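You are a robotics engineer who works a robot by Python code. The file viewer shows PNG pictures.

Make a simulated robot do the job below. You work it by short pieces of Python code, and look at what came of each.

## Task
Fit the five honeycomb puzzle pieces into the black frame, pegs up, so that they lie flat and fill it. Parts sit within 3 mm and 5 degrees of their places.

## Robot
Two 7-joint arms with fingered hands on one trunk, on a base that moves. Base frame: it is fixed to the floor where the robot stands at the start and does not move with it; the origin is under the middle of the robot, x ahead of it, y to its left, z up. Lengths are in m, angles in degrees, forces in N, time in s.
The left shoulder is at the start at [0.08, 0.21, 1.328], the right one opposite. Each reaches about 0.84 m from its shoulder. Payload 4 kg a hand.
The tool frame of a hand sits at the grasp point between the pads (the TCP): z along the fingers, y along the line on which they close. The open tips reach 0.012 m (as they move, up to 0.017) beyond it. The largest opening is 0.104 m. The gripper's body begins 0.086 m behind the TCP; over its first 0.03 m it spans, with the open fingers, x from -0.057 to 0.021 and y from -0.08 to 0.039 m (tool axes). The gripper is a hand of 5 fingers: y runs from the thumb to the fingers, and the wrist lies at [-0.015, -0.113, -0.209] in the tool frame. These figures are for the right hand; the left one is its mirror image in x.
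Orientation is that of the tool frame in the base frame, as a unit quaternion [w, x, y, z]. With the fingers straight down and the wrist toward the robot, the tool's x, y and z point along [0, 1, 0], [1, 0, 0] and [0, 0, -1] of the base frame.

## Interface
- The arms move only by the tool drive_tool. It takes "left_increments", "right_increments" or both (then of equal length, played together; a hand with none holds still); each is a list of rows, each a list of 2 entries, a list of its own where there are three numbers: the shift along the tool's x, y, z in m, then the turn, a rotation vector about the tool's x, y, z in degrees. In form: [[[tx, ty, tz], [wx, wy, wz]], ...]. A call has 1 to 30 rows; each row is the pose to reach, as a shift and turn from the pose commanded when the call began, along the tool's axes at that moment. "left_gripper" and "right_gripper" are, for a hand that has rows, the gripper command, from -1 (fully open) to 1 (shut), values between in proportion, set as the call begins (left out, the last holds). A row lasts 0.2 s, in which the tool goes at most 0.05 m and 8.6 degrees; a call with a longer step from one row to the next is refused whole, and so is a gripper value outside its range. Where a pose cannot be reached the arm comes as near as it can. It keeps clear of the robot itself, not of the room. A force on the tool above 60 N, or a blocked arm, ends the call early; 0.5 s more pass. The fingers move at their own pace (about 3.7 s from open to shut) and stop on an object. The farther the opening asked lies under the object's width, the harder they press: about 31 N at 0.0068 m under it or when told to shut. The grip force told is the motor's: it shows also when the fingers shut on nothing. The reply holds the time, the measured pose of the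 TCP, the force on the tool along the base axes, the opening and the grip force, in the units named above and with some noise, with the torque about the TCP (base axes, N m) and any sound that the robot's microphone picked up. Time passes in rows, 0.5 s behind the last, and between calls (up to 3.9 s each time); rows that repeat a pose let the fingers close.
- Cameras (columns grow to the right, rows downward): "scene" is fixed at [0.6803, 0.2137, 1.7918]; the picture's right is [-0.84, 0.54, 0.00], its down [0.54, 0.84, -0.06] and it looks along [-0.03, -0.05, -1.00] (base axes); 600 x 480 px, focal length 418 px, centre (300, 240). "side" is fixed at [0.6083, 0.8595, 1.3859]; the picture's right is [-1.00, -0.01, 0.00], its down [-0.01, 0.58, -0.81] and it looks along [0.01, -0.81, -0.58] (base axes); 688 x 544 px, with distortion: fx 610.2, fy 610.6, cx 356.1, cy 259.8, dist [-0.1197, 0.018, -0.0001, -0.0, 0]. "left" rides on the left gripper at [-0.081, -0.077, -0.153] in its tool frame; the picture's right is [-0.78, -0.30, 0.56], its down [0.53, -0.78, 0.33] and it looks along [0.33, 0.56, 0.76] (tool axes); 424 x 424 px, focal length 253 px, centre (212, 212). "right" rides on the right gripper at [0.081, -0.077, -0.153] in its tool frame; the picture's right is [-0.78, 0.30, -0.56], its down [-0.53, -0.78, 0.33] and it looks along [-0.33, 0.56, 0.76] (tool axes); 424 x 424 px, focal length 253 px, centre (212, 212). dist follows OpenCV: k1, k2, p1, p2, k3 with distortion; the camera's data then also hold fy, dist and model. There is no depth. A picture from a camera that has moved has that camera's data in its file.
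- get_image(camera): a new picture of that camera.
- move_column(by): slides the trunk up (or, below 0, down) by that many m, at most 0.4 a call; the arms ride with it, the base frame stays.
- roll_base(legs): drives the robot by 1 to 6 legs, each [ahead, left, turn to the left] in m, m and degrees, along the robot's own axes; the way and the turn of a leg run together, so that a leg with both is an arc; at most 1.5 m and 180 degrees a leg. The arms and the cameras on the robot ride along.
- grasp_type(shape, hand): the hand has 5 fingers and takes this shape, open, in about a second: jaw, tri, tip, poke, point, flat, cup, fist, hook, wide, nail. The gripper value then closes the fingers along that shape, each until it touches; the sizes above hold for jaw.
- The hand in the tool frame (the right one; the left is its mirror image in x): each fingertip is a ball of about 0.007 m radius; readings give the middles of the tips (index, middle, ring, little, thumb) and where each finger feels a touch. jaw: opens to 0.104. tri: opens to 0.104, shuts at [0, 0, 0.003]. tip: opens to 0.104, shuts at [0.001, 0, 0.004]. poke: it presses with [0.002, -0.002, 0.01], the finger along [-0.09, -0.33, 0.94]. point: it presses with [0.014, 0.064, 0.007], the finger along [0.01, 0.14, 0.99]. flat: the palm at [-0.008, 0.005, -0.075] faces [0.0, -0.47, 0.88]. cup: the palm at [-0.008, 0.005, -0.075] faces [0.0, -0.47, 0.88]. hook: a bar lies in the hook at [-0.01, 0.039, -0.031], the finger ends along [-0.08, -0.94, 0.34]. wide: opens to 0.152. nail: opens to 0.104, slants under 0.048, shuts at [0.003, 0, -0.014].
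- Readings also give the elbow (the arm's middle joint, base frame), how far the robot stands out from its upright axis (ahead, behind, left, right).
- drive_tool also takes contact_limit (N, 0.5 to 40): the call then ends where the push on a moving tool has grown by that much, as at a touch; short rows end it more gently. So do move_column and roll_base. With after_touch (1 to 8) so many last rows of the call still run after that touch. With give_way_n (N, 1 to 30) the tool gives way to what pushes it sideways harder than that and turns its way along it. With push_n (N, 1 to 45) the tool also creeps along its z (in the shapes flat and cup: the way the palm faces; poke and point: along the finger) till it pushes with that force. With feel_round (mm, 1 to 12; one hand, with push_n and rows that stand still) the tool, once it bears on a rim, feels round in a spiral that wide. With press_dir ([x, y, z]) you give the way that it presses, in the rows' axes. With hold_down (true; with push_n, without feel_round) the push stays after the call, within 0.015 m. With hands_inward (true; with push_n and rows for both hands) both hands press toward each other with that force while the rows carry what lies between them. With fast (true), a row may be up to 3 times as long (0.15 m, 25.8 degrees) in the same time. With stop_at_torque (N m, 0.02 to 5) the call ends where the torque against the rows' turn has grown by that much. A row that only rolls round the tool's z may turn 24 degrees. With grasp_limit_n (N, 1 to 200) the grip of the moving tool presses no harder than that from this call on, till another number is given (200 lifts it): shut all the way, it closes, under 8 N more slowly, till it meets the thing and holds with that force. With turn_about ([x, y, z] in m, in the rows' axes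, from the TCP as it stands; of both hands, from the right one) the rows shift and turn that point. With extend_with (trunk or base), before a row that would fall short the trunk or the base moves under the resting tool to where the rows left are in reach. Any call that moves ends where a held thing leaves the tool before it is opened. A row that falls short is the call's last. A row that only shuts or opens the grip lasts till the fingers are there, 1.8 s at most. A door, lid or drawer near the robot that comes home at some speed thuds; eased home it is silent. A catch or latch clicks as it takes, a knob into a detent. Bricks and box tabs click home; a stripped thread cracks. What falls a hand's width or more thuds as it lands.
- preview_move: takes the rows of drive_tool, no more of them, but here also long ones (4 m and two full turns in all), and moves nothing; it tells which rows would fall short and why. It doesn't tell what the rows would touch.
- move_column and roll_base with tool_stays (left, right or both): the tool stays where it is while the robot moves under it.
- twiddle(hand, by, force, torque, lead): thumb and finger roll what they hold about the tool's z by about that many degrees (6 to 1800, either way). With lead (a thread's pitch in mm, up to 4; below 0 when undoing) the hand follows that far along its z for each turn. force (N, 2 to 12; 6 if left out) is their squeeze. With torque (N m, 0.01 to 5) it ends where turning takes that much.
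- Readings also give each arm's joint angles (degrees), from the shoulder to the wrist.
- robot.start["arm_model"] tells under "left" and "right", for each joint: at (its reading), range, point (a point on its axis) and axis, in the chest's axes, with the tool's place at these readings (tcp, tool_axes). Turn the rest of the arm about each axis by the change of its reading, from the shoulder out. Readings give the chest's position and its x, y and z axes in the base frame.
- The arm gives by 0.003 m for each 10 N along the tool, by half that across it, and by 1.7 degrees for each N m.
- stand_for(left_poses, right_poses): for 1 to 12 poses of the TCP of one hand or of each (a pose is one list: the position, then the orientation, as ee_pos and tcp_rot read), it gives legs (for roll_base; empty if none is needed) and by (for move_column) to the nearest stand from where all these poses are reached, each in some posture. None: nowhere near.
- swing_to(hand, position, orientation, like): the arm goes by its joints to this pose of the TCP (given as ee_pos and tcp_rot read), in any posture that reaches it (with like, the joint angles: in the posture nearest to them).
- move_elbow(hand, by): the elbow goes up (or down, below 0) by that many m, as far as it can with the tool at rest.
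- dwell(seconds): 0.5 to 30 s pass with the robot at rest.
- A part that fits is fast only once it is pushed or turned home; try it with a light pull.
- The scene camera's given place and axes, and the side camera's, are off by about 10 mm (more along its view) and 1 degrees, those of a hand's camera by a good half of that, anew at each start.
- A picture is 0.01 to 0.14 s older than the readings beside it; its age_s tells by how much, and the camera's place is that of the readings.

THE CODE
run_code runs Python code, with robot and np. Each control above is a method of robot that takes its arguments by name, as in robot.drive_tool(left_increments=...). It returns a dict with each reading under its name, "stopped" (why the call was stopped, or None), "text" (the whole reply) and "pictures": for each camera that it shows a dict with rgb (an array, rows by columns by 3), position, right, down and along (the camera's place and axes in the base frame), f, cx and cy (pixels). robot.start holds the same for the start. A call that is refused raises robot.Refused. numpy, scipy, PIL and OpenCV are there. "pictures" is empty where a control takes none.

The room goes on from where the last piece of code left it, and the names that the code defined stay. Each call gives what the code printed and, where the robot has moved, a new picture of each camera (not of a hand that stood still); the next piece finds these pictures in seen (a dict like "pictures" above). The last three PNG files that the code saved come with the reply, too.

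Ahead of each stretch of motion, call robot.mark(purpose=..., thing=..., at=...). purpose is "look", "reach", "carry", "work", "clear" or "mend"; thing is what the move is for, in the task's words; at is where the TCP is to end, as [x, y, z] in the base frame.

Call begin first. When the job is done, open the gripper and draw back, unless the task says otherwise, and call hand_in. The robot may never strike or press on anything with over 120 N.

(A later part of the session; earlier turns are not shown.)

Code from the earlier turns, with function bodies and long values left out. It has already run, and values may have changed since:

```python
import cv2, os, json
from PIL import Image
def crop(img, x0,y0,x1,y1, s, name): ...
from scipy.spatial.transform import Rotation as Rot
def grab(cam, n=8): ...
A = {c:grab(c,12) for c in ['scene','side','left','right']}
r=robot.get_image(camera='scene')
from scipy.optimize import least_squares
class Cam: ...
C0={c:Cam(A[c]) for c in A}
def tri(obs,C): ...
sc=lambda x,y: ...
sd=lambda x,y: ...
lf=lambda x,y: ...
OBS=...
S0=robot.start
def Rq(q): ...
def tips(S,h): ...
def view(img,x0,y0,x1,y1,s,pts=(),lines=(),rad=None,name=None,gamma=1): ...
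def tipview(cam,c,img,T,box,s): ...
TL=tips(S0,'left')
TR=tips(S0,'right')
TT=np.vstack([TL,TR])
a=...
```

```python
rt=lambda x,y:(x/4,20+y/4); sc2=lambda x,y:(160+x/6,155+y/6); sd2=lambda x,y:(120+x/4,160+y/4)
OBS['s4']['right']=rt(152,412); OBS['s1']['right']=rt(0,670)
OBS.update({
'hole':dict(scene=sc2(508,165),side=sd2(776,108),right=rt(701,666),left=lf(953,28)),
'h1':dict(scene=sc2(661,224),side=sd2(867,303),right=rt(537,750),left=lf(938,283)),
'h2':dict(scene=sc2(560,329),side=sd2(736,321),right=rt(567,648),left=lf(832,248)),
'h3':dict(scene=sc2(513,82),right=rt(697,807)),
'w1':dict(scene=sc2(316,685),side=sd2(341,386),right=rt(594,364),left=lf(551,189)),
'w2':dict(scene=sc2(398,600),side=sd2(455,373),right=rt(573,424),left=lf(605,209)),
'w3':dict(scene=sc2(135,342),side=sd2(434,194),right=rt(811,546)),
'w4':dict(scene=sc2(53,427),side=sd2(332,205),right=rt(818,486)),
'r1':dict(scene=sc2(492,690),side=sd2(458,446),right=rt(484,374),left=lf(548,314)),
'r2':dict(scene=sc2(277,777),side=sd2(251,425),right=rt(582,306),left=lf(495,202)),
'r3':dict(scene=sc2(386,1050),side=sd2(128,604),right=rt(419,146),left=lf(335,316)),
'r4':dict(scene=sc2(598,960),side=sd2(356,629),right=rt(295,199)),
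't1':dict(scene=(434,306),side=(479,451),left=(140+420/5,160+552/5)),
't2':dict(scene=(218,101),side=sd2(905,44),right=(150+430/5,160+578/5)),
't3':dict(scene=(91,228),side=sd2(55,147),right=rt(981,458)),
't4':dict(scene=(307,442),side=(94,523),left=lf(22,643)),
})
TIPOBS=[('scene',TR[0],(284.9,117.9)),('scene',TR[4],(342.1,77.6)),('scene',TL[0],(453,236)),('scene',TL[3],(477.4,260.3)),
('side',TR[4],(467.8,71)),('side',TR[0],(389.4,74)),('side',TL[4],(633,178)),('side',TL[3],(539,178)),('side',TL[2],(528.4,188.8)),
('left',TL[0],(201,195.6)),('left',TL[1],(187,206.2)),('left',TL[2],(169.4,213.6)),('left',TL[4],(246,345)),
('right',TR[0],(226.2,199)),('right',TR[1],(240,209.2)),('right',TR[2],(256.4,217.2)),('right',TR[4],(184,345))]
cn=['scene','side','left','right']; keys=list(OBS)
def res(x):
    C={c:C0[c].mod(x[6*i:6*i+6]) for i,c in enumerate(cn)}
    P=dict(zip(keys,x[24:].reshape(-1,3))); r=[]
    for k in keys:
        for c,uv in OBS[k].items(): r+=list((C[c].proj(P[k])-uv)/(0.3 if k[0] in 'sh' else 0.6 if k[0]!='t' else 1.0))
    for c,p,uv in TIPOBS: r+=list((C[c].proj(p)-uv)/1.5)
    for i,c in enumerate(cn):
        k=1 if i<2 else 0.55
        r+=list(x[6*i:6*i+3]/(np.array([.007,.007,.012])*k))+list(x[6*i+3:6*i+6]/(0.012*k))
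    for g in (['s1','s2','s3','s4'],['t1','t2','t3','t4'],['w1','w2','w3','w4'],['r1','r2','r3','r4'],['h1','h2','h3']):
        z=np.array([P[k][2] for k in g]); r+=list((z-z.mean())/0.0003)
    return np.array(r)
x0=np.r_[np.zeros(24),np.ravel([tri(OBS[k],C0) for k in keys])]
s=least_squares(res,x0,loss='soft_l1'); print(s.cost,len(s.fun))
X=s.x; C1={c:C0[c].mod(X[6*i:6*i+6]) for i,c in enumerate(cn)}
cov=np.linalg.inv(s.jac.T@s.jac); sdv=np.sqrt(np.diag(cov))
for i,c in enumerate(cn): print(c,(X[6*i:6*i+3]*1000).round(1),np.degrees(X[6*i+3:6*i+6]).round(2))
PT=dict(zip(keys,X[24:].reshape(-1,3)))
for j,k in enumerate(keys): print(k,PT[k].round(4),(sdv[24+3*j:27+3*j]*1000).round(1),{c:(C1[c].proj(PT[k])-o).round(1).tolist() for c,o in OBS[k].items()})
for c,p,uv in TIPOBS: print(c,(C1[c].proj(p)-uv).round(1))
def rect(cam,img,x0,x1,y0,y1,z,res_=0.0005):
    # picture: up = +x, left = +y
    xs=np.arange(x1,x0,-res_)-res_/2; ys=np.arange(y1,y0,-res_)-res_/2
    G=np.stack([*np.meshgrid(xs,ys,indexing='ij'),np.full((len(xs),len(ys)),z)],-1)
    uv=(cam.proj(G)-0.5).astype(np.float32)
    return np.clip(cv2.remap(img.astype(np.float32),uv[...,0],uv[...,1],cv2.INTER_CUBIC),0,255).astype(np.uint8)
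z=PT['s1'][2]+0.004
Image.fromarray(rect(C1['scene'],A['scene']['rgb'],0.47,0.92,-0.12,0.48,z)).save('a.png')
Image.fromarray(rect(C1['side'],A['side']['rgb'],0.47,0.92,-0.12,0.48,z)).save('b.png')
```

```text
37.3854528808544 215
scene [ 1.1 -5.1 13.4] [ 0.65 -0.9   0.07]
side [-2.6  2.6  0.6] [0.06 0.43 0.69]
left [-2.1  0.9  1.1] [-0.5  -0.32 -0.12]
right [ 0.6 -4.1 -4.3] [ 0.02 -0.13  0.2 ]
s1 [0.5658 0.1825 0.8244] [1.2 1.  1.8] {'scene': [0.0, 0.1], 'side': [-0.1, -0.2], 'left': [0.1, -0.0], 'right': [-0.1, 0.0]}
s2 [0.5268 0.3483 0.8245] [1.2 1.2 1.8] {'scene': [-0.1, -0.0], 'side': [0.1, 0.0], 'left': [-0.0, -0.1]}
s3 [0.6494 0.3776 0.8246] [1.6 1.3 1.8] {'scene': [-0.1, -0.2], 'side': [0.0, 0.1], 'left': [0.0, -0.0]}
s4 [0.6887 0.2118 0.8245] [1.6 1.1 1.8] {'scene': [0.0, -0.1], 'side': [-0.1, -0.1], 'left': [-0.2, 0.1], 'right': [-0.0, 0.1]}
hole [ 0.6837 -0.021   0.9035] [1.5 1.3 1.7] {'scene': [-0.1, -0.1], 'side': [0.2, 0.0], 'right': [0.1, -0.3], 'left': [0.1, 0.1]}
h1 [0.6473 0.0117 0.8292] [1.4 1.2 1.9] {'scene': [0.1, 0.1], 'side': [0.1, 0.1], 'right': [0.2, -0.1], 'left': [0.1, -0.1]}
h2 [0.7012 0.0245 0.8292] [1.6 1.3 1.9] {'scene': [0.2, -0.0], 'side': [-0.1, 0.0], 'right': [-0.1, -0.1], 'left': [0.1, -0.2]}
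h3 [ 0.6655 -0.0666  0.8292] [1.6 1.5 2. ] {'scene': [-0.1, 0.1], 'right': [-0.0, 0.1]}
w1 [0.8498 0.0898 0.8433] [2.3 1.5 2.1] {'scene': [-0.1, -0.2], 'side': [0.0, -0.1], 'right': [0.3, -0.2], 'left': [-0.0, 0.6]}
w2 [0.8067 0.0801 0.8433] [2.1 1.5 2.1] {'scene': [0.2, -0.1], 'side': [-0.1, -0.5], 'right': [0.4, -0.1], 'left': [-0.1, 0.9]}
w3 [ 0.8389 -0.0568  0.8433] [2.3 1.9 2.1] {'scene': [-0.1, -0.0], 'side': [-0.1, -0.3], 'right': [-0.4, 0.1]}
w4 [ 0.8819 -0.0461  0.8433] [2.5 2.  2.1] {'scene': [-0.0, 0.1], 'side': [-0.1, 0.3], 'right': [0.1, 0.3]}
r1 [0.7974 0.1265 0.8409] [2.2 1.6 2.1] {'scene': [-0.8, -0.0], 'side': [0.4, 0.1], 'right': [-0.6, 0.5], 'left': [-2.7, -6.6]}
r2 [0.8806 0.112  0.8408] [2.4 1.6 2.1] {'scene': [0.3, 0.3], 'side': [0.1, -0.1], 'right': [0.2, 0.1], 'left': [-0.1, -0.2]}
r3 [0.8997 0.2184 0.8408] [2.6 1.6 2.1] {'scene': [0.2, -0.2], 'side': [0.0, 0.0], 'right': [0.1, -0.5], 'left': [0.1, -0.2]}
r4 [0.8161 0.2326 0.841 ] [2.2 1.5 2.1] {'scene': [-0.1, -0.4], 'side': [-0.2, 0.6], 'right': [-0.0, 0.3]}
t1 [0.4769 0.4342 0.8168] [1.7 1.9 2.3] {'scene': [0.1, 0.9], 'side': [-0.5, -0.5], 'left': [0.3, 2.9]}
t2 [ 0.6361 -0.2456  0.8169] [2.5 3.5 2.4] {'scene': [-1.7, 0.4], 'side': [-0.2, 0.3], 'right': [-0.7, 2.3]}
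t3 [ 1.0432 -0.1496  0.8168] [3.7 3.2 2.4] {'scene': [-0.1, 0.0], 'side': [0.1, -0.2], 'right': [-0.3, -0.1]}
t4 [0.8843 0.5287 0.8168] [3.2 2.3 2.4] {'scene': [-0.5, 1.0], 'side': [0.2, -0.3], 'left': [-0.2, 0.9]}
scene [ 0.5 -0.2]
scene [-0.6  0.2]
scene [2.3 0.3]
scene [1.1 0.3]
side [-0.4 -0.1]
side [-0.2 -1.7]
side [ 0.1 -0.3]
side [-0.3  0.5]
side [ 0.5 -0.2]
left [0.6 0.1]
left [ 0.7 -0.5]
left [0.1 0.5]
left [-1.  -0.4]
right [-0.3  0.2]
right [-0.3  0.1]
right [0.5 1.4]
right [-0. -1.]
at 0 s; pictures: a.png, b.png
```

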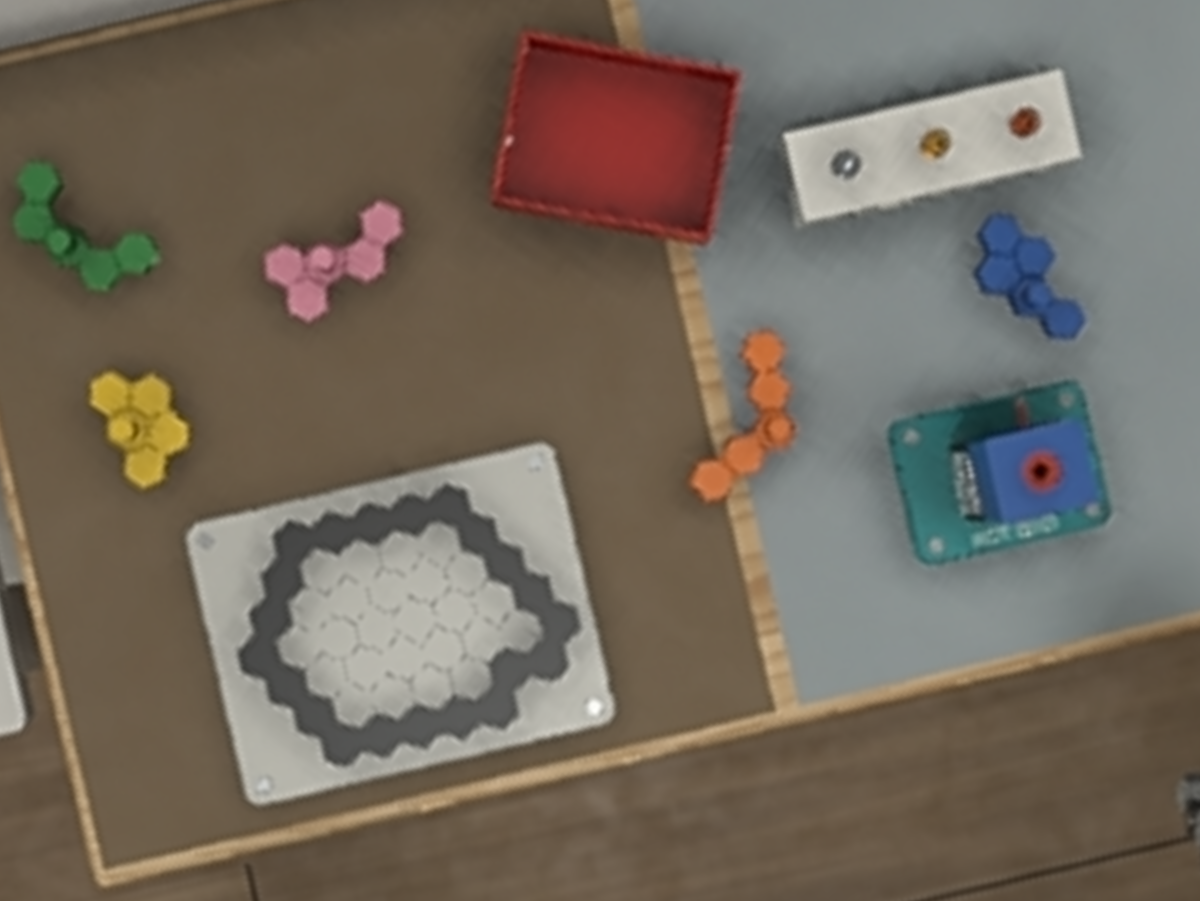

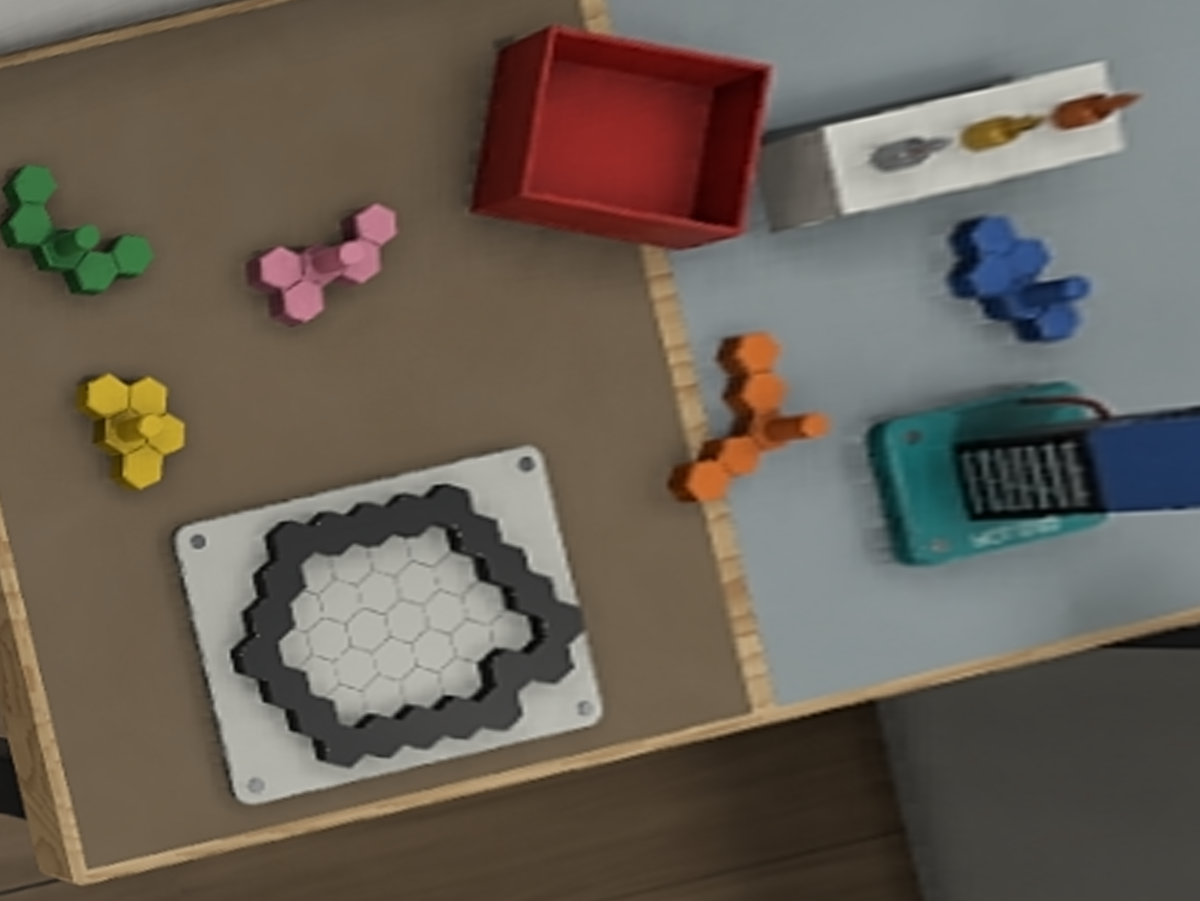

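```python
def px2w(p): 
    p=np.array(p,float); return np.stack([0.92-p[...,1]*0.0005,0.48-p[...,0]*0.0005],-1)
RAW={'green':[(66,247),(38,181),(33,221),(99,270),(137,254)],
'pink':[(325,263),(285,265),(307,300),(364,260),(382,222)],
'yellow':[(129,429),(110,393),(150,394),(169,432),(146,467)],
'orange':[(776,430),(763,350),(769,390),(743,455),(712,481)],
'blue':[(1030,297),(999,234),(996,275),(1032,256),(1062,319)]}
PITCH=0.02
B=np.array([[1,0],[0.5,np.sqrt(3)/2]])
def R2(a): return np.array([[np.cos(a),-np.sin(a)],[np.sin(a),np.cos(a)]])
SH={};POSE={}
for n,p in RAW.items():
    w=px2w(p); d=w-w[0]; best=None
    for a in np.radians(np.arange(-30,30,0.1)):
        ax=(d@R2(a))@np.linalg.inv(B)/PITCH; e=((ax-ax.round())**2).sum()
        if best is None or e<best[0]: best=(e,a,ax.round().astype(int))
    SH[n]=[tuple(int(i) for i in c) for c in best[2]]; POSE[n]=np.r_[w[0],best[1]]
    print(n,round(best[0],3),w[0],np.degrees(best[1]).round(1),SH[n])
CELLS=[(i,0) for i in range(6)]+[(i,1) for i in range(5)]+[(i,2) for i in range(4)]+[(i,-1) for i in range(1,7)]+[(i,-2) for i in range(2,6)]
FR=np.r_[px2w((298,647)),np.radians(-90+13.3)]
def rot(c,k):
    for _ in range(k%6): c=(-c[1],c[0]+c[1])
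    return c
PL={n:[(k,o,frozenset((rot(c,k)[0]+o[0],rot(c,k)[1]+o[1]) for c in SH[n])) for k in range(6) for o in CELLS] for n in SH}
PL={n:[p for p in PL[n] if p[2]<=set(CELLS)] for n in PL}
sols=[]
def rec(ns,used,cur):
    if not ns: sols.append(dict(cur)); return
    for p in PL[ns[0]]:
        if not (p[2]&used): rec(ns[1:],used|p[2],cur+[(ns[0],p)])
rec(list(SH),frozenset(),[])
wrap=lambda a:(a+180)%360-180
for so in sols:
    print('SOL')
    for n,(k,o,cs) in so.items():
        print('  ',n,k,o,sorted(cs),'turn',round(wrap(np.degrees(FR[2]-POSE[n][2])+60*k),1),'peg',(FR[:2]+R2(FR[2])@(np.array(o)@B*PITCH)).round(4))
a=np.hstack([view(A['side']['rgb'],145,400,225,485,8),view(A['side']['rgb'],240,385,320,470,8)])
Image.fromarray(a).save('a.png')
```

```text
green 0.013 [0.7965 0.447 ] -6.2 [(0, 0), (1, 1), (0, 1), (0, -1), (1, -2)]
pink 0.004 [0.7885 0.3175] -25.6 [(0, 0), (-1, 1), (-1, 0), (1, -1), (2, -1)]
yellow 0.009 [0.7055 0.4155] 25.9 [(0, 0), (1, 0), (1, -1), (0, -1), (-1, 0)]
orange 0.008 [0.705 0.092] 8.9 [(0, 0), (2, 0), (1, 0), (-1, 1), (-2, 2)]
blue 0.003 [ 0.7715 -0.035 ] -3.7 [(0, 0), (1, 1), (0, 1), (1, 0), (0, -1)]
SOL
   green 0 (1, 1) [(1, 0), (1, 1), (1, 2), (2, -1), (2, 2)] turn -70.5 peg [0.6203 0.3058]
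   pink 4 (3, 1) [(2, 0), (2, 1), (3, 1), (3, 2), (4, 1)] turn -171.1 peg [0.6295 0.2669]
   yellow 3 (4, -2) [(3, -2), (3, -1), (4, -2), (4, -1), (5, -2)] turn 77.4 peg [0.5766 0.2646]
   orange 5 (0, 0) [(0, 0), (0, 1), (0, 2), (1, -1), (2, -2)] turn -145.6 peg [0.5965 0.331 ]
   blue 5 (4, 0) [(3, 0), (4, 0), (5, -1), (5, 0), (6, -1)] turn -133.0 peg [0.6149 0.2531]
at 0 s; pictures: a.png
```

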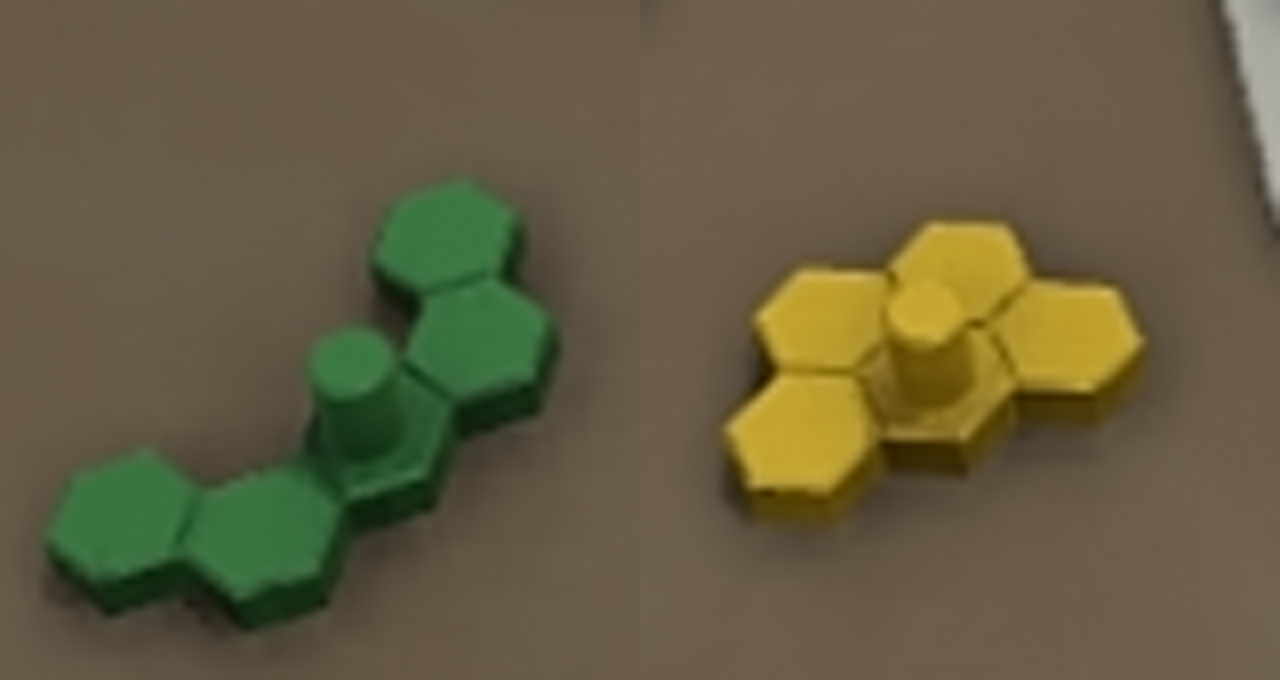

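```python
import time
SOL=sols[0]
NB=[(1,0),(0,1),(-1,1),(-1,0),(0,-1),(1,-1)]
def hexpoly(c,cells,gap,pitch,gapout=None):
    # hexagon of cell c; edges without neighbour are moved inwards by gap
    ctr=np.array(c)@B*pitch; ns=[np.array([np.cos(i*np.pi/3),np.sin(i*np.pi/3)]) for i in range(6)]
    free=[(c[0]+NB[i][0],c[1]+NB[i][1]) not in cells for i in range(6)]
    d=[pitch/2-(gap if free[i] else 0) for i in range(6)]
    if gapout is not None:
        d=[pitch/2-(0 if not free[i] else gap if (c[0]+NB[i][0],c[1]+NB[i][1]) in CELLS else gapout) for i in range(6)]
    V=[ctr+np.linalg.solve(np.array([ns[i-1],ns[i]]),[d[i-1],d[i]]) for i in range(6)]
    return np.array(V),free   # edge i from V[i] to V[i+1]
def T4(x,y,z,yaw,rx=0,ry=0):
    T=np.eye(4); T[:3,:3]=Rot.from_rotvec([rx,ry,0]).as_matrix()@Rot.from_rotvec([0,0,yaw]).as_matrix(); T[:3,3]=[x,y,z]; return T
def tf(T,P): return np.asarray(P)@T[:3,:3].T+T[:3,3]
def z3(V,z): return np.c_[V,np.full(len(V),z)]
DIM=dict(pitch=0.02,th=0.008,gap=0.0004,pr=0.006,ph=0.018,fh=0.008,fgap=0.0004,fout=0.0)
def piece_faces(n,T,D):
    # T: origin on the top face at the peg's axis
    sides=[];tops=[];seams=[];peg=[];pegtop=[]
    for j,c in enumerate(SH[n]):
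        V,free=hexpoly(c,SH[n],D['gap'],D['pitch'])
        tops.append(((n,'top',j),tf(T,z3(V,0))))
        for i in range(6):
            a,b=V[i],V[(i+1)%6]
            if free[i]: sides.append(((n,'side',i),tf(T,[[*a,-D['th']],[*b,-D['th']],[*b,0],[*a,0]])))
            elif i<3:
                w=np.array([np.cos(i*np.pi/3),np.sin(i*np.pi/3)])*0.0004
                seams.append(((n,'seam',i),tf(T,z3(np.array([a+w,b+w,b-w,a-w]),0))))
    an=np.arange(17)*np.pi/8; V=np.c_[np.cos(an),np.sin(an)]*D['pr']*1.01
    for i in range(16):
        a,b=V[i],V[i+1]; peg.append(((n,'peg',i//2),tf(T,[[*a,0],[*b,0],[*b,D['ph']],[*a,D['ph']]])))
    pegtop.append(((n,'pegtop'),tf(T,z3(V[:16],D['ph']))))
    return [sides,tops,seams,peg,pegtop]
RING=sorted({(c[0]+d[0],c[1]+d[1]) for c in CELLS for d in NB}-set(CELLS))
def frame_faces(T,D):
    # T: origin on the floor of the frame, in the middle of cell (0,0)
    lines=[];sides=[];tops=[]
    for c in CELLS:
        V,free=hexpoly(c,CELLS,0,D['pitch'])
        for i in range(3):
            if not free[i]:
                a,b=V[i],V[i+1]; w=np.array([np.cos(i*np.pi/3),np.sin(i*np.pi/3)])*0.0003
                lines.append((('F','line',i),tf(T,z3(np.array([a+w,b+w,b-w,a-w]),0))))
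    for j,c in enumerate(RING):
        V,free=hexpoly(c,RING,D['fgap'],D['pitch'],D['fout'])
        tops.append((('F','top',j//4),tf(T,z3(V,D['fh']))))
        for i in range(6):
            a,b=V[i],V[(i+1)%6]
            if free[i]: sides.append((('F','side',i),tf(T,[[*a,0],[*b,0],[*b,D['fh']],[*a,D['fh']]])))
    return [lines,sides,tops]
def render(cam,layers,box,ss=2,sig=0.6):
    x0,y0,x1,y1=box; H,W=(y1-y0)*ss,(x1-x0)*ss
    left=np.ones((H,W),np.float32); out={}
    for L in layers[::-1]:
        L=[(k,P) for k,P in L if np.dot(np.cross(P[1]-P[0],P[2]-P[1]),cam.t-P[0])>0]
        L.sort(key=lambda f:np.linalg.norm(f[1].mean(0)[:2]-cam.t[:2]))
        for k,P in L:
            q=(cam.proj(P)-[x0,y0])*ss
            a0,b0=np.maximum(np.floor(q.min(0)).astype(int)-1,0); a1,b1=np.minimum(np.ceil(q.max(0)).astype(int)+1,[W,H])
            if a1<=a0 or b1<=b0: continue
            xs=(np.arange(a0,a1)+0.5)[None,:]; ys=(np.arange(b0,b1)+0.5)[:,None]
            e=np.roll(q,-1,0)-q; e/=np.linalg.norm(e,axis=1,keepdims=True)+1e-9
            cs=[np.clip(0.5+(xs-q[i,0])*e[i,1]-(ys-q[i,1])*e[i,0],0,1) for i in range(len(q))]
            if len(q)==4: cov=np.clip(cs[0]+cs[2]-1,0,1)*np.clip(cs[1]+cs[3]-1,0,1)
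            else: cov=np.min(cs,0)
            cov=np.minimum(cov,left[b0:b1,a0:a1]); left[b0:b1,a0:a1]-=cov
            if k not in out: out[k]=np.zeros((H,W),np.float32)
            out[k][b0:b1,a0:a1]+=cov
    out['bg']=left
    return {k:cv2.resize(cv2.GaussianBlur(v,(0,0),sig*ss),(x1-x0,y1-y0),interpolation=cv2.INTER_AREA) for k,v in out.items()}
SIG=dict(scene=0.55,side=0.45,left=0.45,right=0.3)
def mkview(name,cam,img,layers,margin=4,excl=None):
    q=cam.proj(np.vstack([P for L in layers for k,P in L])); h,w=img.shape[:2]
    x0,y0=np.maximum(np.floor(q.min(0)).astype(int)-margin-2,0); x1,y1=np.minimum(np.ceil(q.max(0)).astype(int)+margin+2,[w,h])
    box=(int(x0),int(y0),int(x1),int(y1)); r=render(cam,layers,box)
    m=cv2.dilate((r['bg']<0.85).astype(np.uint8),cv2.getStructuringElement(cv2.MORPH_ELLIPSE,(2*margin+1,)*2))>0
    if excl is not None: m&=~excl[y0:y1,x0:x1]
    return dict(name=name,cam=cam,img=img,box=box,mask=m,y=img[y0:y1,x0:x1][m].astype(np.float64))
def vres(v,layers,cam=None,full=False):
    cam=cam or v['cam']; r=render(cam,layers,v['box'],sig=SIG[v['name']]); bg=r['bg']; m=v['mask']
    if 'ao' not in v:
        solid=1-bg-sum([x for k,x in r.items() if k!='bg' and k[1]=='line'],0*bg)
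        yy,xx=np.mgrid[-1:1:bg.shape[0]*1j,-1:1:bg.shape[1]*1j]
        g=cv2.GaussianBlur(solid,(0,0),4); gy,gx=np.gradient(g)
        v['ao']=[g,cv2.GaussianBlur(solid,(0,0),9),gx*8,gy*8,xx,yy]+v.get('extra',[])
    Am=np.stack([x[m] for x in r.values()]+[(bg*a)[m] for a in v['ao']],1).astype(np.float64)
    co=np.linalg.solve(Am.T@Am+1e-4*np.eye(Am.shape[1]),Am.T@v['y'])
    e=Am@co-v['y']
    if full:
        im=np.zeros(m.shape+(3,)); im[m]=Am@co; return im,e
    return e.ravel()
def gn(f,x,steps,it=8,hub=12,verbose=False):
    x=np.array(x,float); steps=np.array(steps,float)
    for i in range(it):
        r=f(x); J=np.stack([(f(x+np.eye(len(x))[j]*steps[j])-f(x-np.eye(len(x))[j]*steps[j]))/2 for j in range(len(x))],1)
        w=1/np.maximum(1,np.abs(r)/hub); Hh=J.T@(J*w[:,None])
        d=-np.linalg.solve(Hh+1e-6*np.eye(len(x)),J.T@(r*w)); x+=d*steps*(1.3 if i<it-2 else 1)
        if verbose: print(i,np.sqrt((r**2).mean()),np.abs(d).max())
        if np.abs(d).max()<0.1: break
    return x,np.sqrt(np.diag(np.linalg.inv(Hh+1e-6*np.eye(len(x))))*(r**2).mean())*steps*3,np.sqrt((r**2).mean())
def overlay(v,layers,cam=None,s=None):
    cam=cam or v['cam']; x0,y0,x1,y1=v['box']; s=s or max(2,int(520/max(x1-x0,y1-y0)))
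    ls=[cam.proj(np.vstack([P,P[:1]])) for L in layers for k,P in L if k[1] in('top','pegtop')]
    return view(v['img'],x0,y0,x1,y1,s,lines=ls,gamma=0.8)
def mosaic(ims,name,W=1600):
    rows=[[]]
    for im in ims:
        if rows[-1] and sum(i.shape[1] for i in rows[-1])+im.shape[1]>W: rows.append([])
        rows[-1].append(im)
    W=max(sum(i.shape[1] for i in r) for r in rows)
    o=np.zeros((sum(max(i.shape[0] for i in r) for r in rows),W,3),np.uint8); y=0
    for r in rows:
        x=0
        for i in r: o[y:y+i.shape[0],x:x+i.shape[1]]=i; x+=i.shape[1]
        y+=max(i.shape[0] for i in r)
    Image.fromarray(o).save(name)
t=time.time(); ims=[]; PP={}
for n in SH:
    x=[POSE[n][0],POSE[n][1],0.827,POSE[n][2],0.008,0.0004,0.006,0.018,0.02]
    def lay(x): return piece_faces(n,T4(*x[:4]),dict(th=x[4],gap=x[5],pr=x[6],ph=x[7],pitch=x[8]))
    cs=['scene','side']+{'green':['left'],'pink':['left','right'],'orange':[],'yellow':[],'blue':[]}[n]
    vs=[mkview(c,C1[c],A[c]['rgb'],lay(x)) for c in cs]
    x,sdx,rms=gn(lambda x:np.concatenate([vres(v,lay(x)) for v in vs]),x,[2e-4,2e-4,2e-4,0.005,2e-4,1e-4,1e-4,2e-4,1e-4])
    print(n,(x[:3]*1000).round(2),np.degrees(x[3]).round(2),(x[4:]*1000).round(2),round(rms,1),round(time.time()-t)); PP[n]=x[:4]
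    ims+=[overlay(v,lay(x),s=6) for v in vs]
mosaic(ims,'a.png')
```

```text
green [796.68 447.07 826.67] -5.56 [ 7.6   0.57  5.9  15.99 20.13] 5.3 2
pink [788.6  317.68 826.34] -25.22 [ 7.21  0.36  5.93 16.09 20.08] 6.9 4
yellow [704.57 416.47 827.14] 26.01 [ 6.72  0.55  5.79 15.98 20.24] 8.5 5
orange [704.84  92.06 826.19] 8.9 [ 7.56  0.44  5.58 15.84 19.98] 9.8 6
blue [772.1  -36.86 825.45] -4.12 [ 7.52  0.29  5.67 16.15 19.85] 6.5 8
at 0 s; pictures: a.png
```

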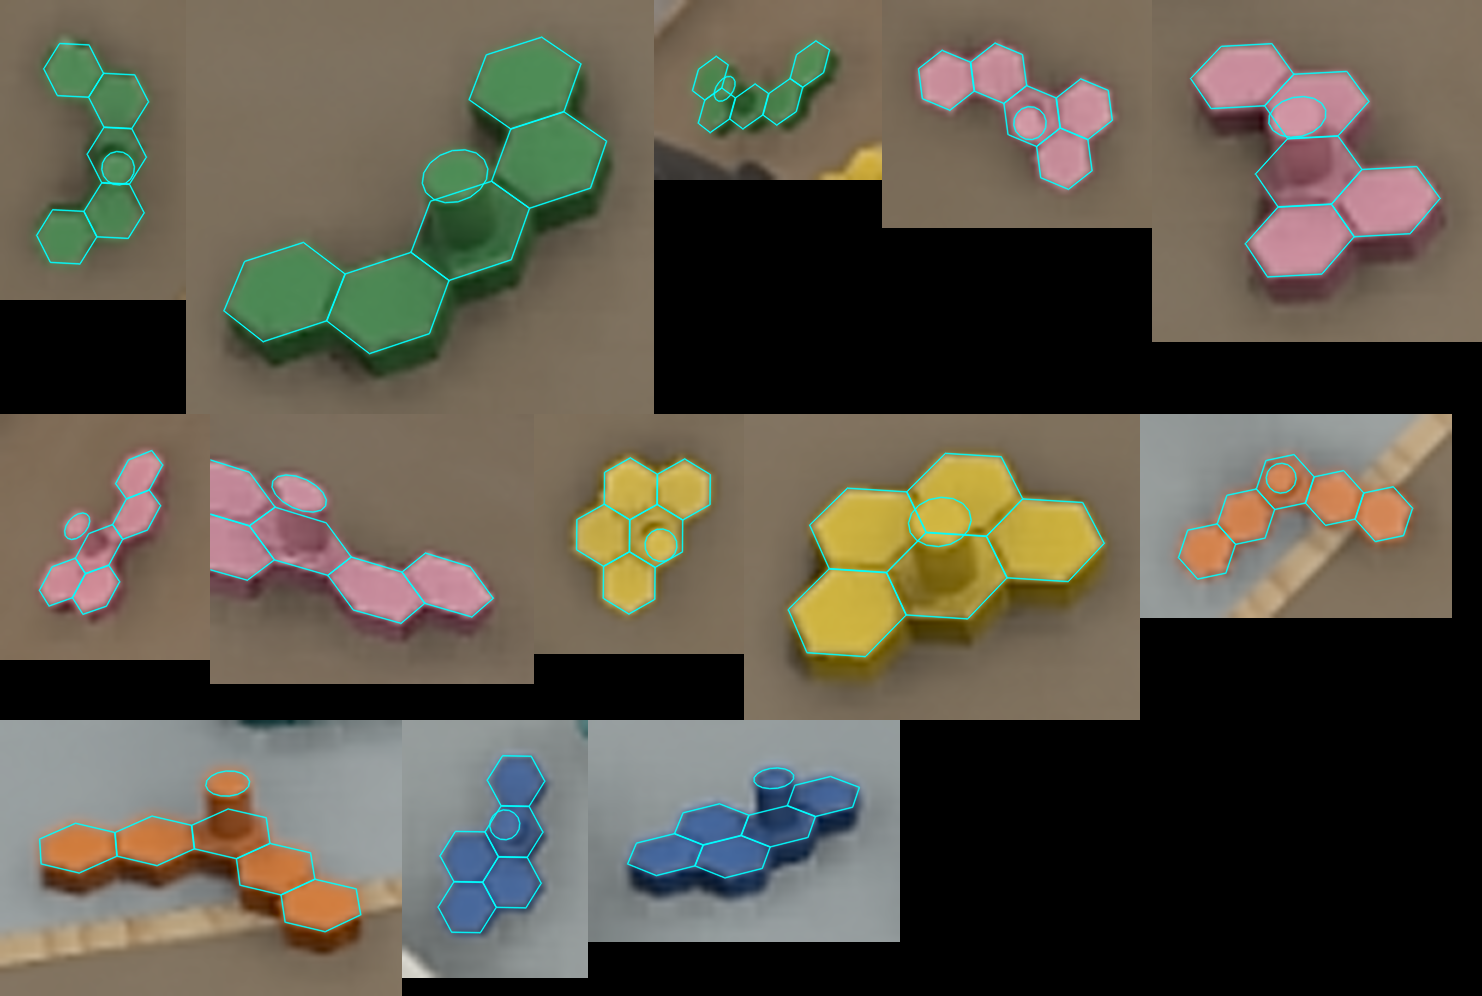

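```python
x=[FR[0],FR[1]+0.002,0.823,FR[2],0.02,0.007,0.0004,0.0]
def layF(x): return frame_faces(T4(*x[:4]),dict(pitch=x[4],fh=x[5],fgap=x[6],fout=x[7]))
vs=[mkview(c,C1[c],A[c]['rgb'],layF(x),margin=2) for c in ['scene','side','left']]
for v in vs:
    from scipy.ndimage import binary_fill_holes
    v['mask']=binary_fill_holes(v['mask']); b=v['box']; v['y']=v['img'][b[1]:b[3],b[0]:b[2]][v['mask']].astype(float)
x,sdx,rms=gn(lambda x:np.concatenate([vres(v,layF(x)) for v in vs]),x,[2e-4,2e-4,2e-4,0.003,5e-5,2e-4,1e-4,1e-4],it=12)
print((x[:3]*1000).round(2),np.degrees(x[3]).round(2),(x[4:]*1000).round(2),rms,sdx*1000)
FP=x[:4].copy()
mosaic([overlay(v,layF(x),s=6) for v in vs],'a.png')
# arm model
AM=S0['arm_model']
def fk(h,q,allp=False):
    m=AM[h]; R=np.eye(3); t=np.zeros(3); ps=[];ax=[]
    for i in range(7):
        p=np.array(m['point'][i]); a=np.array(m['axis'][i]); a/=np.linalg.norm(a)
        ps.append(R@p+t); ax.append(R@a)
        Ri=cv2.Rodrigues(a*np.radians(q[i]-m['at'][i]))[0]
        t=t+R@(p-Ri@p); R=R@Ri
    P=R@np.array(m['tcp'])+t; Rt=R@np.array(m['tool_axes']).T
    return (P,Rt,np.array(ps),np.array(ax)) if allp else (P,Rt)
RD=np.array([[0,1,0],[1,0,0],[0,0,-1.]]).T
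def Rz(a): return Rot.from_euler('z',a,degrees=True).as_matrix()
def Rtool(yaw,pitch=0): return Rz(yaw)@RD@Rot.from_euler('x',pitch,degrees=True).as_matrix()
def ik(h,P,R,q0,marg=3,it=60):
    lo,hi=np.array(AM[h]['range']).T; lo=lo+marg; hi=hi-marg; q=np.clip(np.array(q0,float),lo,hi)
    for i in range(it):
        p,r,ps,ax=fk(h,q,True); e=np.r_[P-p,0.2*cv2.Rodrigues(R@r.T)[0].ravel()]
        if np.linalg.norm(e)<3e-4: return q,True
        J=np.vstack([np.cross(ax,p-ps).T,0.2*ax.T]); free=np.ones(7,bool)
        for k in range(3):
            Jf=J*free; d=np.degrees(Jf.T@np.linalg.solve(Jf@Jf.T+2e-4*np.eye(6),e))
            bad=((q<=lo+1e-6)&(d<0))|((q>=hi-1e-6)&(d>0))
            if not bad.any(): break
            free&=~bad
        q=np.clip(q+d*min(1,20/(np.abs(d).max()+1e-9)),lo,hi)
    return q,False
def yawrange(h,Pc):
    out=[]
    y0=np.degrees(np.arctan2(Pc[1]-(0.21 if h=='left' else -0.21),Pc[0]-0.077))
    q0,ok=ik(h,Pc,Rtool(y0),AM[h]['at'])
    if not ok: return None
    for sg in(-1,1):
        q=q0;y=y0
        while abs(y-y0)<220:
            q,ok=ik(h,Pc,Rtool(y+sg*5),q)
            if not ok: break
            y+=sg*5
        out.append(int(y))
    return out
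for dz in (0.1,0,-0.1,-0.2):
  print('dz',dz)
  for xx in (0.3,0.4,0.5,0.6,0.7):
    print('  x',xx,[ (yy,yawrange('left',np.array([xx,yy,0.84-1.327-dz]))) for yy in (-0.1,0.05,0.2,0.35,0.5)])
```

```text
[595.66 330.66 823.97] -76.73 [19.99  5.68  0.23  0.11] 8.975377830659767 [0.0244425  0.04666082 0.04235404 0.31333353 0.01479292 0.06064142
 0.03650397 0.04724031]
dz 0.1
  x 0.3 [(-0.1, [-174, 80]), (0.05, [-245, 124]), (0.2, [-222, 132]), (0.35, [-182, 117]), (0.5, [-82, 202])]
  x 0.4 [(-0.1, [-123, 51]), (0.05, [-166, 128]), (0.2, [-186, 178]), (0.35, [-131, 188]), (0.5, [-43, 141])]
  x 0.5 [(-0.1, [-76, 23]), (0.05, [-100, 74]), (0.2, [-96, 108]), (0.35, [-61, 113]), (0.5, [-15, 99])]
  x 0.6 [(-0.1, None), (0.05, [-47, 27]), (0.2, [-46, 58]), (0.35, [-15, 59]), (0.5, None)]
  x 0.7 [(-0.1, None), (0.05, None), (0.2, None), (0.35, None), (0.5, None)]
dz 0
  x 0.3 [(-0.1, [-244, 125]), (0.05, [-255, 159]), (0.2, [-222, 147]), (0.35, [-187, 252]), (0.5, [-142, 237])]
  x 0.4 [(-0.1, [-163, 91]), (0.05, [-221, 163]), (0.2, [-211, 198]), (0.35, [-176, 213]), (0.5, [-88, 186])]
  x 0.5 [(-0.1, [-111, 53]), (0.05, [-135, 114]), (0.2, [-146, 158]), (0.35, [-101, 153]), (0.5, [-45, 129])]
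  x 0.6 [(-0.1, [-65, 19]), (0.05, [-82, 62]), (0.2, [-76, 88]), (0.35, [-55, 99]), (0.5, [-10, 84])]
  x 0.7 [(-0.1, None), (0.05, None), (0.2, [-20, 34]), (0.35, [7, 32]), (0.5, None)]
dz -0.1
  x 0.3 [(-0.1, [-259, 140]), (0.05, [-255, 154]), (0.2, [-122, 142]), (0.35, [-187, 112]), (0.5, [-157, 252])]
  x 0.4 [(-0.1, [-218, 131]), (0.05, [-236, 173]), (0.2, [-221, 208]), (0.35, [-186, 228]), (0.5, [-143, 221])]
  x 0.5 [(-0.1, [-136, 78]), (0.05, [-195, 149]), (0.2, [-191, 183]), (0.35, [-156, 193]), (0.5, [-70, 154])]
  x 0.6 [(-0.1, [-85, 39]), (0.05, [-102, 82]), (0.2, [-101, 113]), (0.35, [-75, 119]), (0.5, [-30, 104])]
  x 0.7 [(-0.1, None), (0.05, [-49, 35]), (0.2, [-50, 64]), (0.35, [-27, 67]), (0.5, None)]
dz -0.2
  x 0.3 [(-0.1, [-264, 145]), (0.05, [-255, 4]), (0.2, None), (0.35, [-32, 72]), (0.5, [-162, 257])]
  x 0.4 [(-0.1, [-228, 136]), (0.05, [-241, 178]), (0.2, [-221, 213]), (0.35, [-191, 233]), (0.5, [-148, 226])]
  x 0.5 [(-0.1, [-146, 88]), (0.05, [-205, 159]), (0.2, [-196, 188]), (0.35, [-166, 198]), (0.5, [-85, 169])]
  x 0.6 [(-0.1, [-95, 49]), (0.05, [-117, 97]), (0.2, [-116, 128]), (0.35, [-85, 129]), (0.5, [-40, 114])]
  x 0.7 [(-0.1, [-41, 3]), (0.05, [-64, 50]), (0.2, [-60, 74]), (0.35, [-37, 77]), (0.5, [4, 59])]
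at 0 s; pictures: a.png
```

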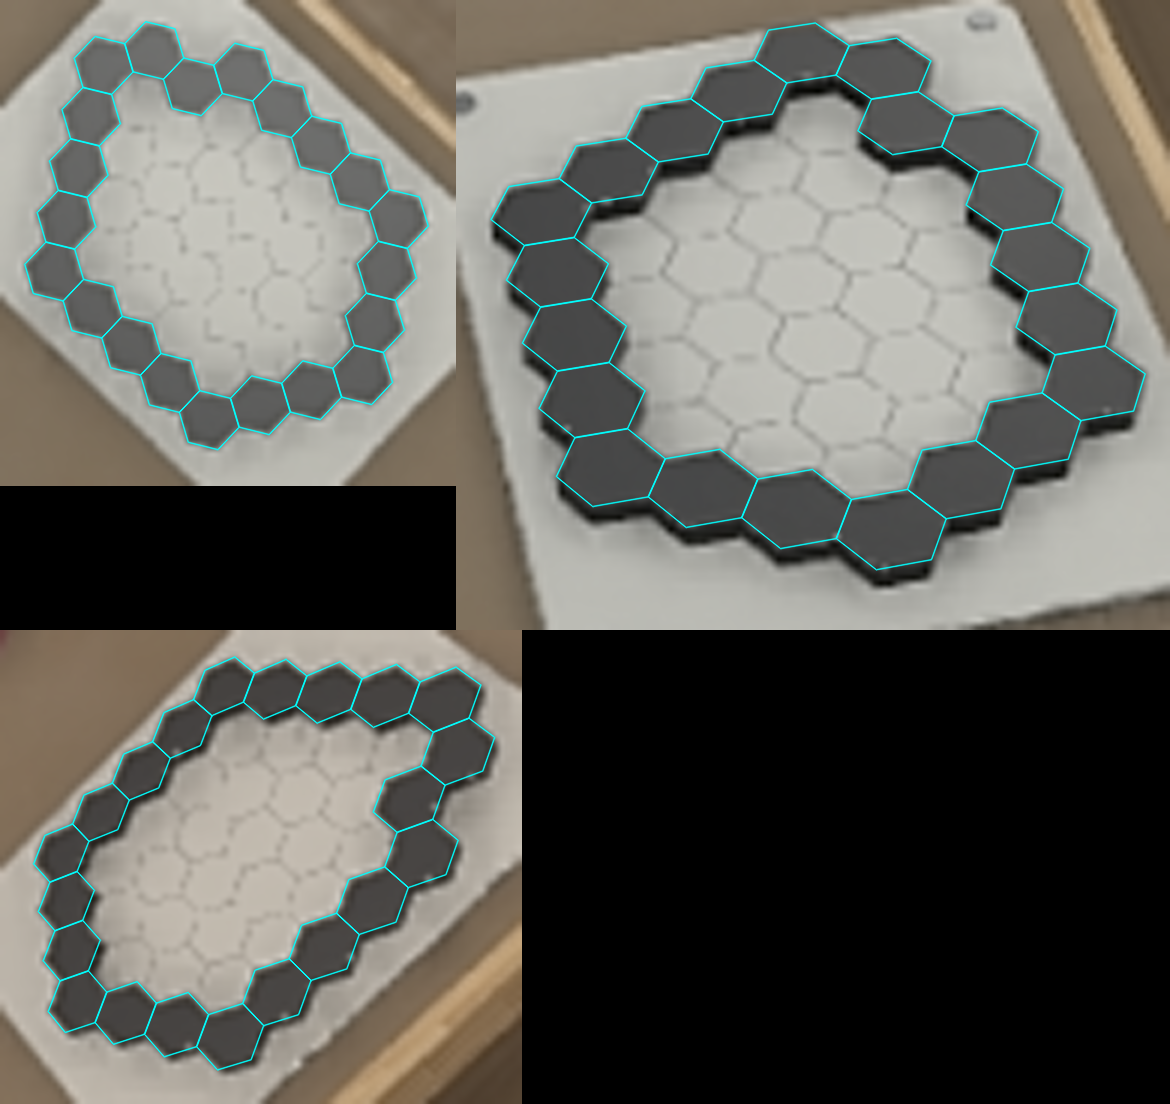

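```python
DIM.update(th=0.0077,gap=0.00045,pr=0.0059,ph=0.016,fh=0.0058,fgap=0.0002,fout=0.0001)
def target(n,F=None):
    F=FP if F is None else F; k,o,_=SOL[n]
    return np.r_[F[:2]+R2(F[3])@(np.array(o)@B*0.02),F[2]+DIM['th'],F[3]+k*np.pi/3]
plan=[('yellow',-10,77.3),('orange',100,-145.6),('green',40,-71.2),('pink',-70,188.5),('blue',55,-132.6)]
for stand in ([0.26,0,1.327],[0.27,-0.02,1.327]):
    q=np.array(AM['left']['at']); cur=np.r_[0.38+stand[0],0.3+stand[1],1.09,0]; print(stand)
    for n,yg,tr in plan:
        for goal in (np.r_[PP[n][:2],0.84,yg],np.r_[target(n)[:2],0.845,yg+tr]):
            oks=True
            for s_ in np.linspace(0,1,25):
                w=cur+(goal-cur)*s_; q,ok=ik('left',w[:3]-stand,Rtool(w[3]),q); oks&=ok
            cur=goal; print('  ',n,goal.round(3),oks,q.round(0),(fk('left',q,True)[2][3]+stand).round(2))
print('other table corner',tri(dict(scene=(157,7),side=(349,122)),C1))
print('base led',tri(dict(scene=(418,76),side=(632,384)),C1))
zb=tri(dict(scene=(418,76),side=(632,384)),C1)[2]
print(C1['scene'].onz([(368,93),(355,150),(388,191),(441,197),(485,170),(420,63)],zb).round(3))
mosaic([view(A['left']['rgb'],0,0,424,424,2,gamma=0.7),view(A['right']['rgb'],0,0,424,424,2,gamma=0.7)],'a.png',W=1700)
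```

```text
[0.26, 0, 1.327]
   yellow [  0.705   0.416   0.84  -10.   ] True [ 47.  14.  -5.  75.  32. -68. -59.] [0.37 0.25 1.03]
   yellow [ 0.576  0.264  0.845 67.3  ] True [ 50. -29. -39. 106. -51. -64.  65.] [0.23 0.1  1.07]
   orange [7.05e-01 9.20e-02 8.40e-01 1.00e+02] False [104. -54. -80.  62. -96. -77. 108.] [ 0.38 -0.03  1.15]
   orange [  0.596   0.331   0.845 -45.6  ] False [ 44.   1.   4.  90.  37. -94. -92.] [0.33 0.2  1.03]
   green [ 0.797  0.447  0.84  40.   ] True [ 25.  24.   1.  63. -11. -51.  18.] [0.43 0.25 1.04]
   green [  0.619   0.305   0.845 -31.2  ] True [ 38.  -5.   3.  95.  36. -80. -75.] [0.3  0.18 1.03]
   pink [  0.789   0.318   0.84  -70.   ] True [  29.   41.   -5.   38.   41.  -85. -102.] [0.5  0.3  1.09]
   pink [  0.629   0.267   0.845 118.5  ] True [  -9.   11.    1.   80.  -31. -112.  120.] [0.37 0.2  1.03]
   blue [ 7.72e-01 -3.70e-02  8.40e-01  5.50e+01] True [-37.  43. -18.  35. -23. -87. 107.] [0.5 0.1 1.1]
   blue [  0.614   0.253   0.845 -77.6  ] True [  17.    6.   15.   86.   34. -103. -105.] [0.35 0.21 1.03]
[0.27, -0.02, 1.327]
   yellow [  0.705   0.416   0.84  -10.   ] True [ 49.  15.  -3.  74.  33. -70. -62.] [0.39 0.24 1.03]
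   yellow [ 0.576  0.264  0.845 67.3  ] True [ 54. -31. -36. 107. -49. -59.  59.] [0.24 0.06 1.08]
   orange [7.05e-01 9.20e-02 8.40e-01 1.00e+02] False [104. -51. -81.  65. -93. -77. 106.] [ 0.39 -0.05  1.14]
   orange [  0.596   0.331   0.845 -45.6  ] False [ 43.   3.  10.  89.  36. -96. -96.] [0.35 0.18 1.03]
   green [ 0.797  0.447  0.84  40.   ] True [ 24.  24.   8.  63. -10. -50.  11.] [0.44 0.23 1.05]
   green [  0.619   0.305   0.845 -31.2  ] True [ 36.  -3.   9.  94.  37. -83. -79.] [0.32 0.16 1.03]
   pink [  0.789   0.318   0.84  -70.   ] True [  30.   41.    0.   37.   36.  -87. -105.] [0.51 0.28 1.09]
   pink [  0.629   0.267   0.845 118.5  ] True [   5.    8.  -12.   83.  -30. -111.  119.] [0.37 0.2  1.03]
   blue [ 7.72e-01 -3.70e-02  8.40e-01  5.50e+01] True [-29.  39. -30.  43. -16. -90. 108.] [0.51 0.11 1.09]
   blue [  0.614   0.253   0.845 -77.6  ] True [  29.    6.    6.   85.   34. -105. -108.] [0.36 0.19 1.03]
other table corner [ 0.63220658 -0.53504249  0.80278611]
base led [-0.07372519 -0.17465293  0.26106785]
[[ 0.121 -0.223  0.261]
 [ 0.281 -0.069  0.261]
 [ 0.265  0.125  0.261]
 [ 0.116  0.249  0.261]
 [-0.075  0.255  0.261]
 [-0.106 -0.212  0.261]]
at 0 s; pictures: a.png
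```

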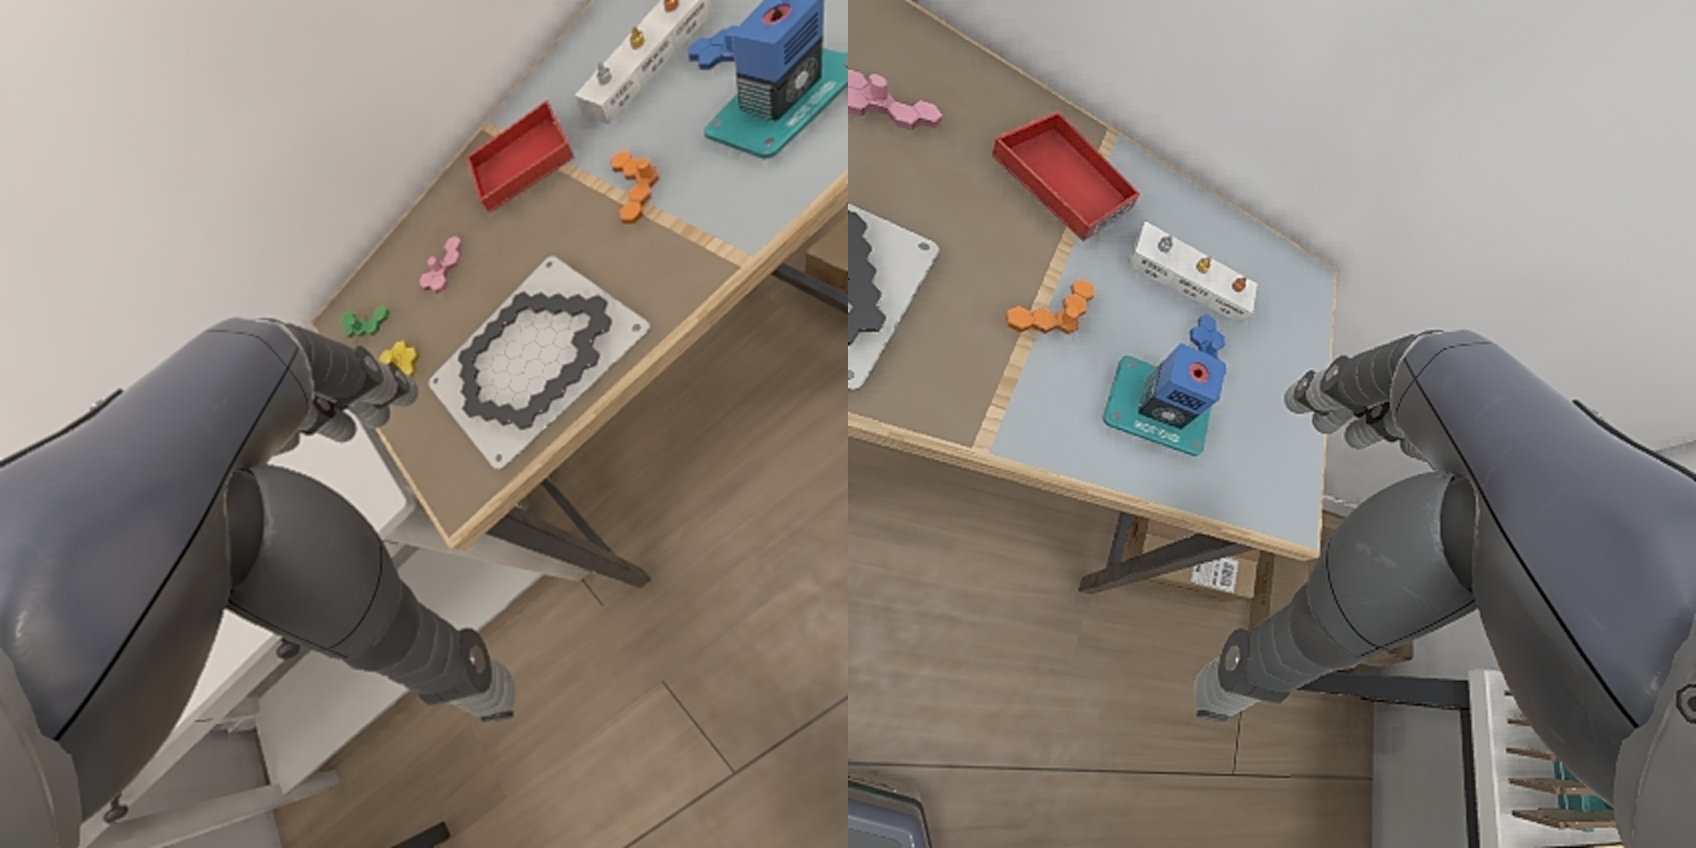

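```python
robot.mark(purpose='reach',thing='yellow puzzle piece',at=[0.705,0.416,0.841])
r=robot.roll_base(legs=[[0.28,-0.03,0]]); print(r['stopped'])
S=robot.grasp_type(shape='tri',hand='left'); print(S['text'])
```

```text
None
time_s: 3.7
left_ee_pos: [0.6633, 0.2685, 1.0917]
left_tcp_rot: [0.0, 0.707, 0.707, -0.001]
left_ft_force: [1.0, -0.7, 0.4]
left_torque: [-0.01, 0.04, -0.01]
left_opening: 0.1019
left_finger_force: 0.0
left_shape: tri
left_fingertips: [[-0.0084, 0.0581, 0.0027], [0.0088, 0.0588, 0.0037], [0.0242, -0.0067, -0.051], [0.0366, -0.0083, -0.0572], [0.0002, -0.0592, 0.0017]]
left_joint angles: [25.7, 18.0, 4.0, 130.6, 17.9, -114.4, -17.4]
left_elbow: [0.4285, 0.2091, 1.0371]
right_ee_pos: [0.7875, -0.0634, 1.0956]
right_tcp_rot: [0.0, 0.708, 0.706, -0.001]
right_ft_force: [0.6, 0.2, -0.3]
right_torque: [-0.02, 0.01, -0.01]
right_opening: 0.1037
right_finger_force: 0.0
right_shape: jaw
right_fingertips: [[0.0061, 0.0584, 0.0027], [-0.0109, 0.0593, 0.0039], [-0.0289, 0.0591, 0.0], [-0.0434, 0.0575, -0.0194], [0.0003, -0.0586, 0.0022]]
right_joint angles: [-25.8, 35.9, -2.2, 101.1, -15.6, -103.0, 19.7]
right_elbow: [0.5076, -0.1722, 1.0727]
trunk travel left (down, up): [-0.703, 0.137]
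robot x, y, heading: [0.2842, -0.0317, -0.0]
stands out: [0.582, 0.27, 0.362, 0.295]
chest position: [0.2866, -0.0295, 1.3275]
chest axes: [[1.0, -0.001, -0.002], [0.001, 1.0, -0.0007], [0.002, 0.0007, 1.0]]
at 4 s; pictures: scene, right, left, side
```

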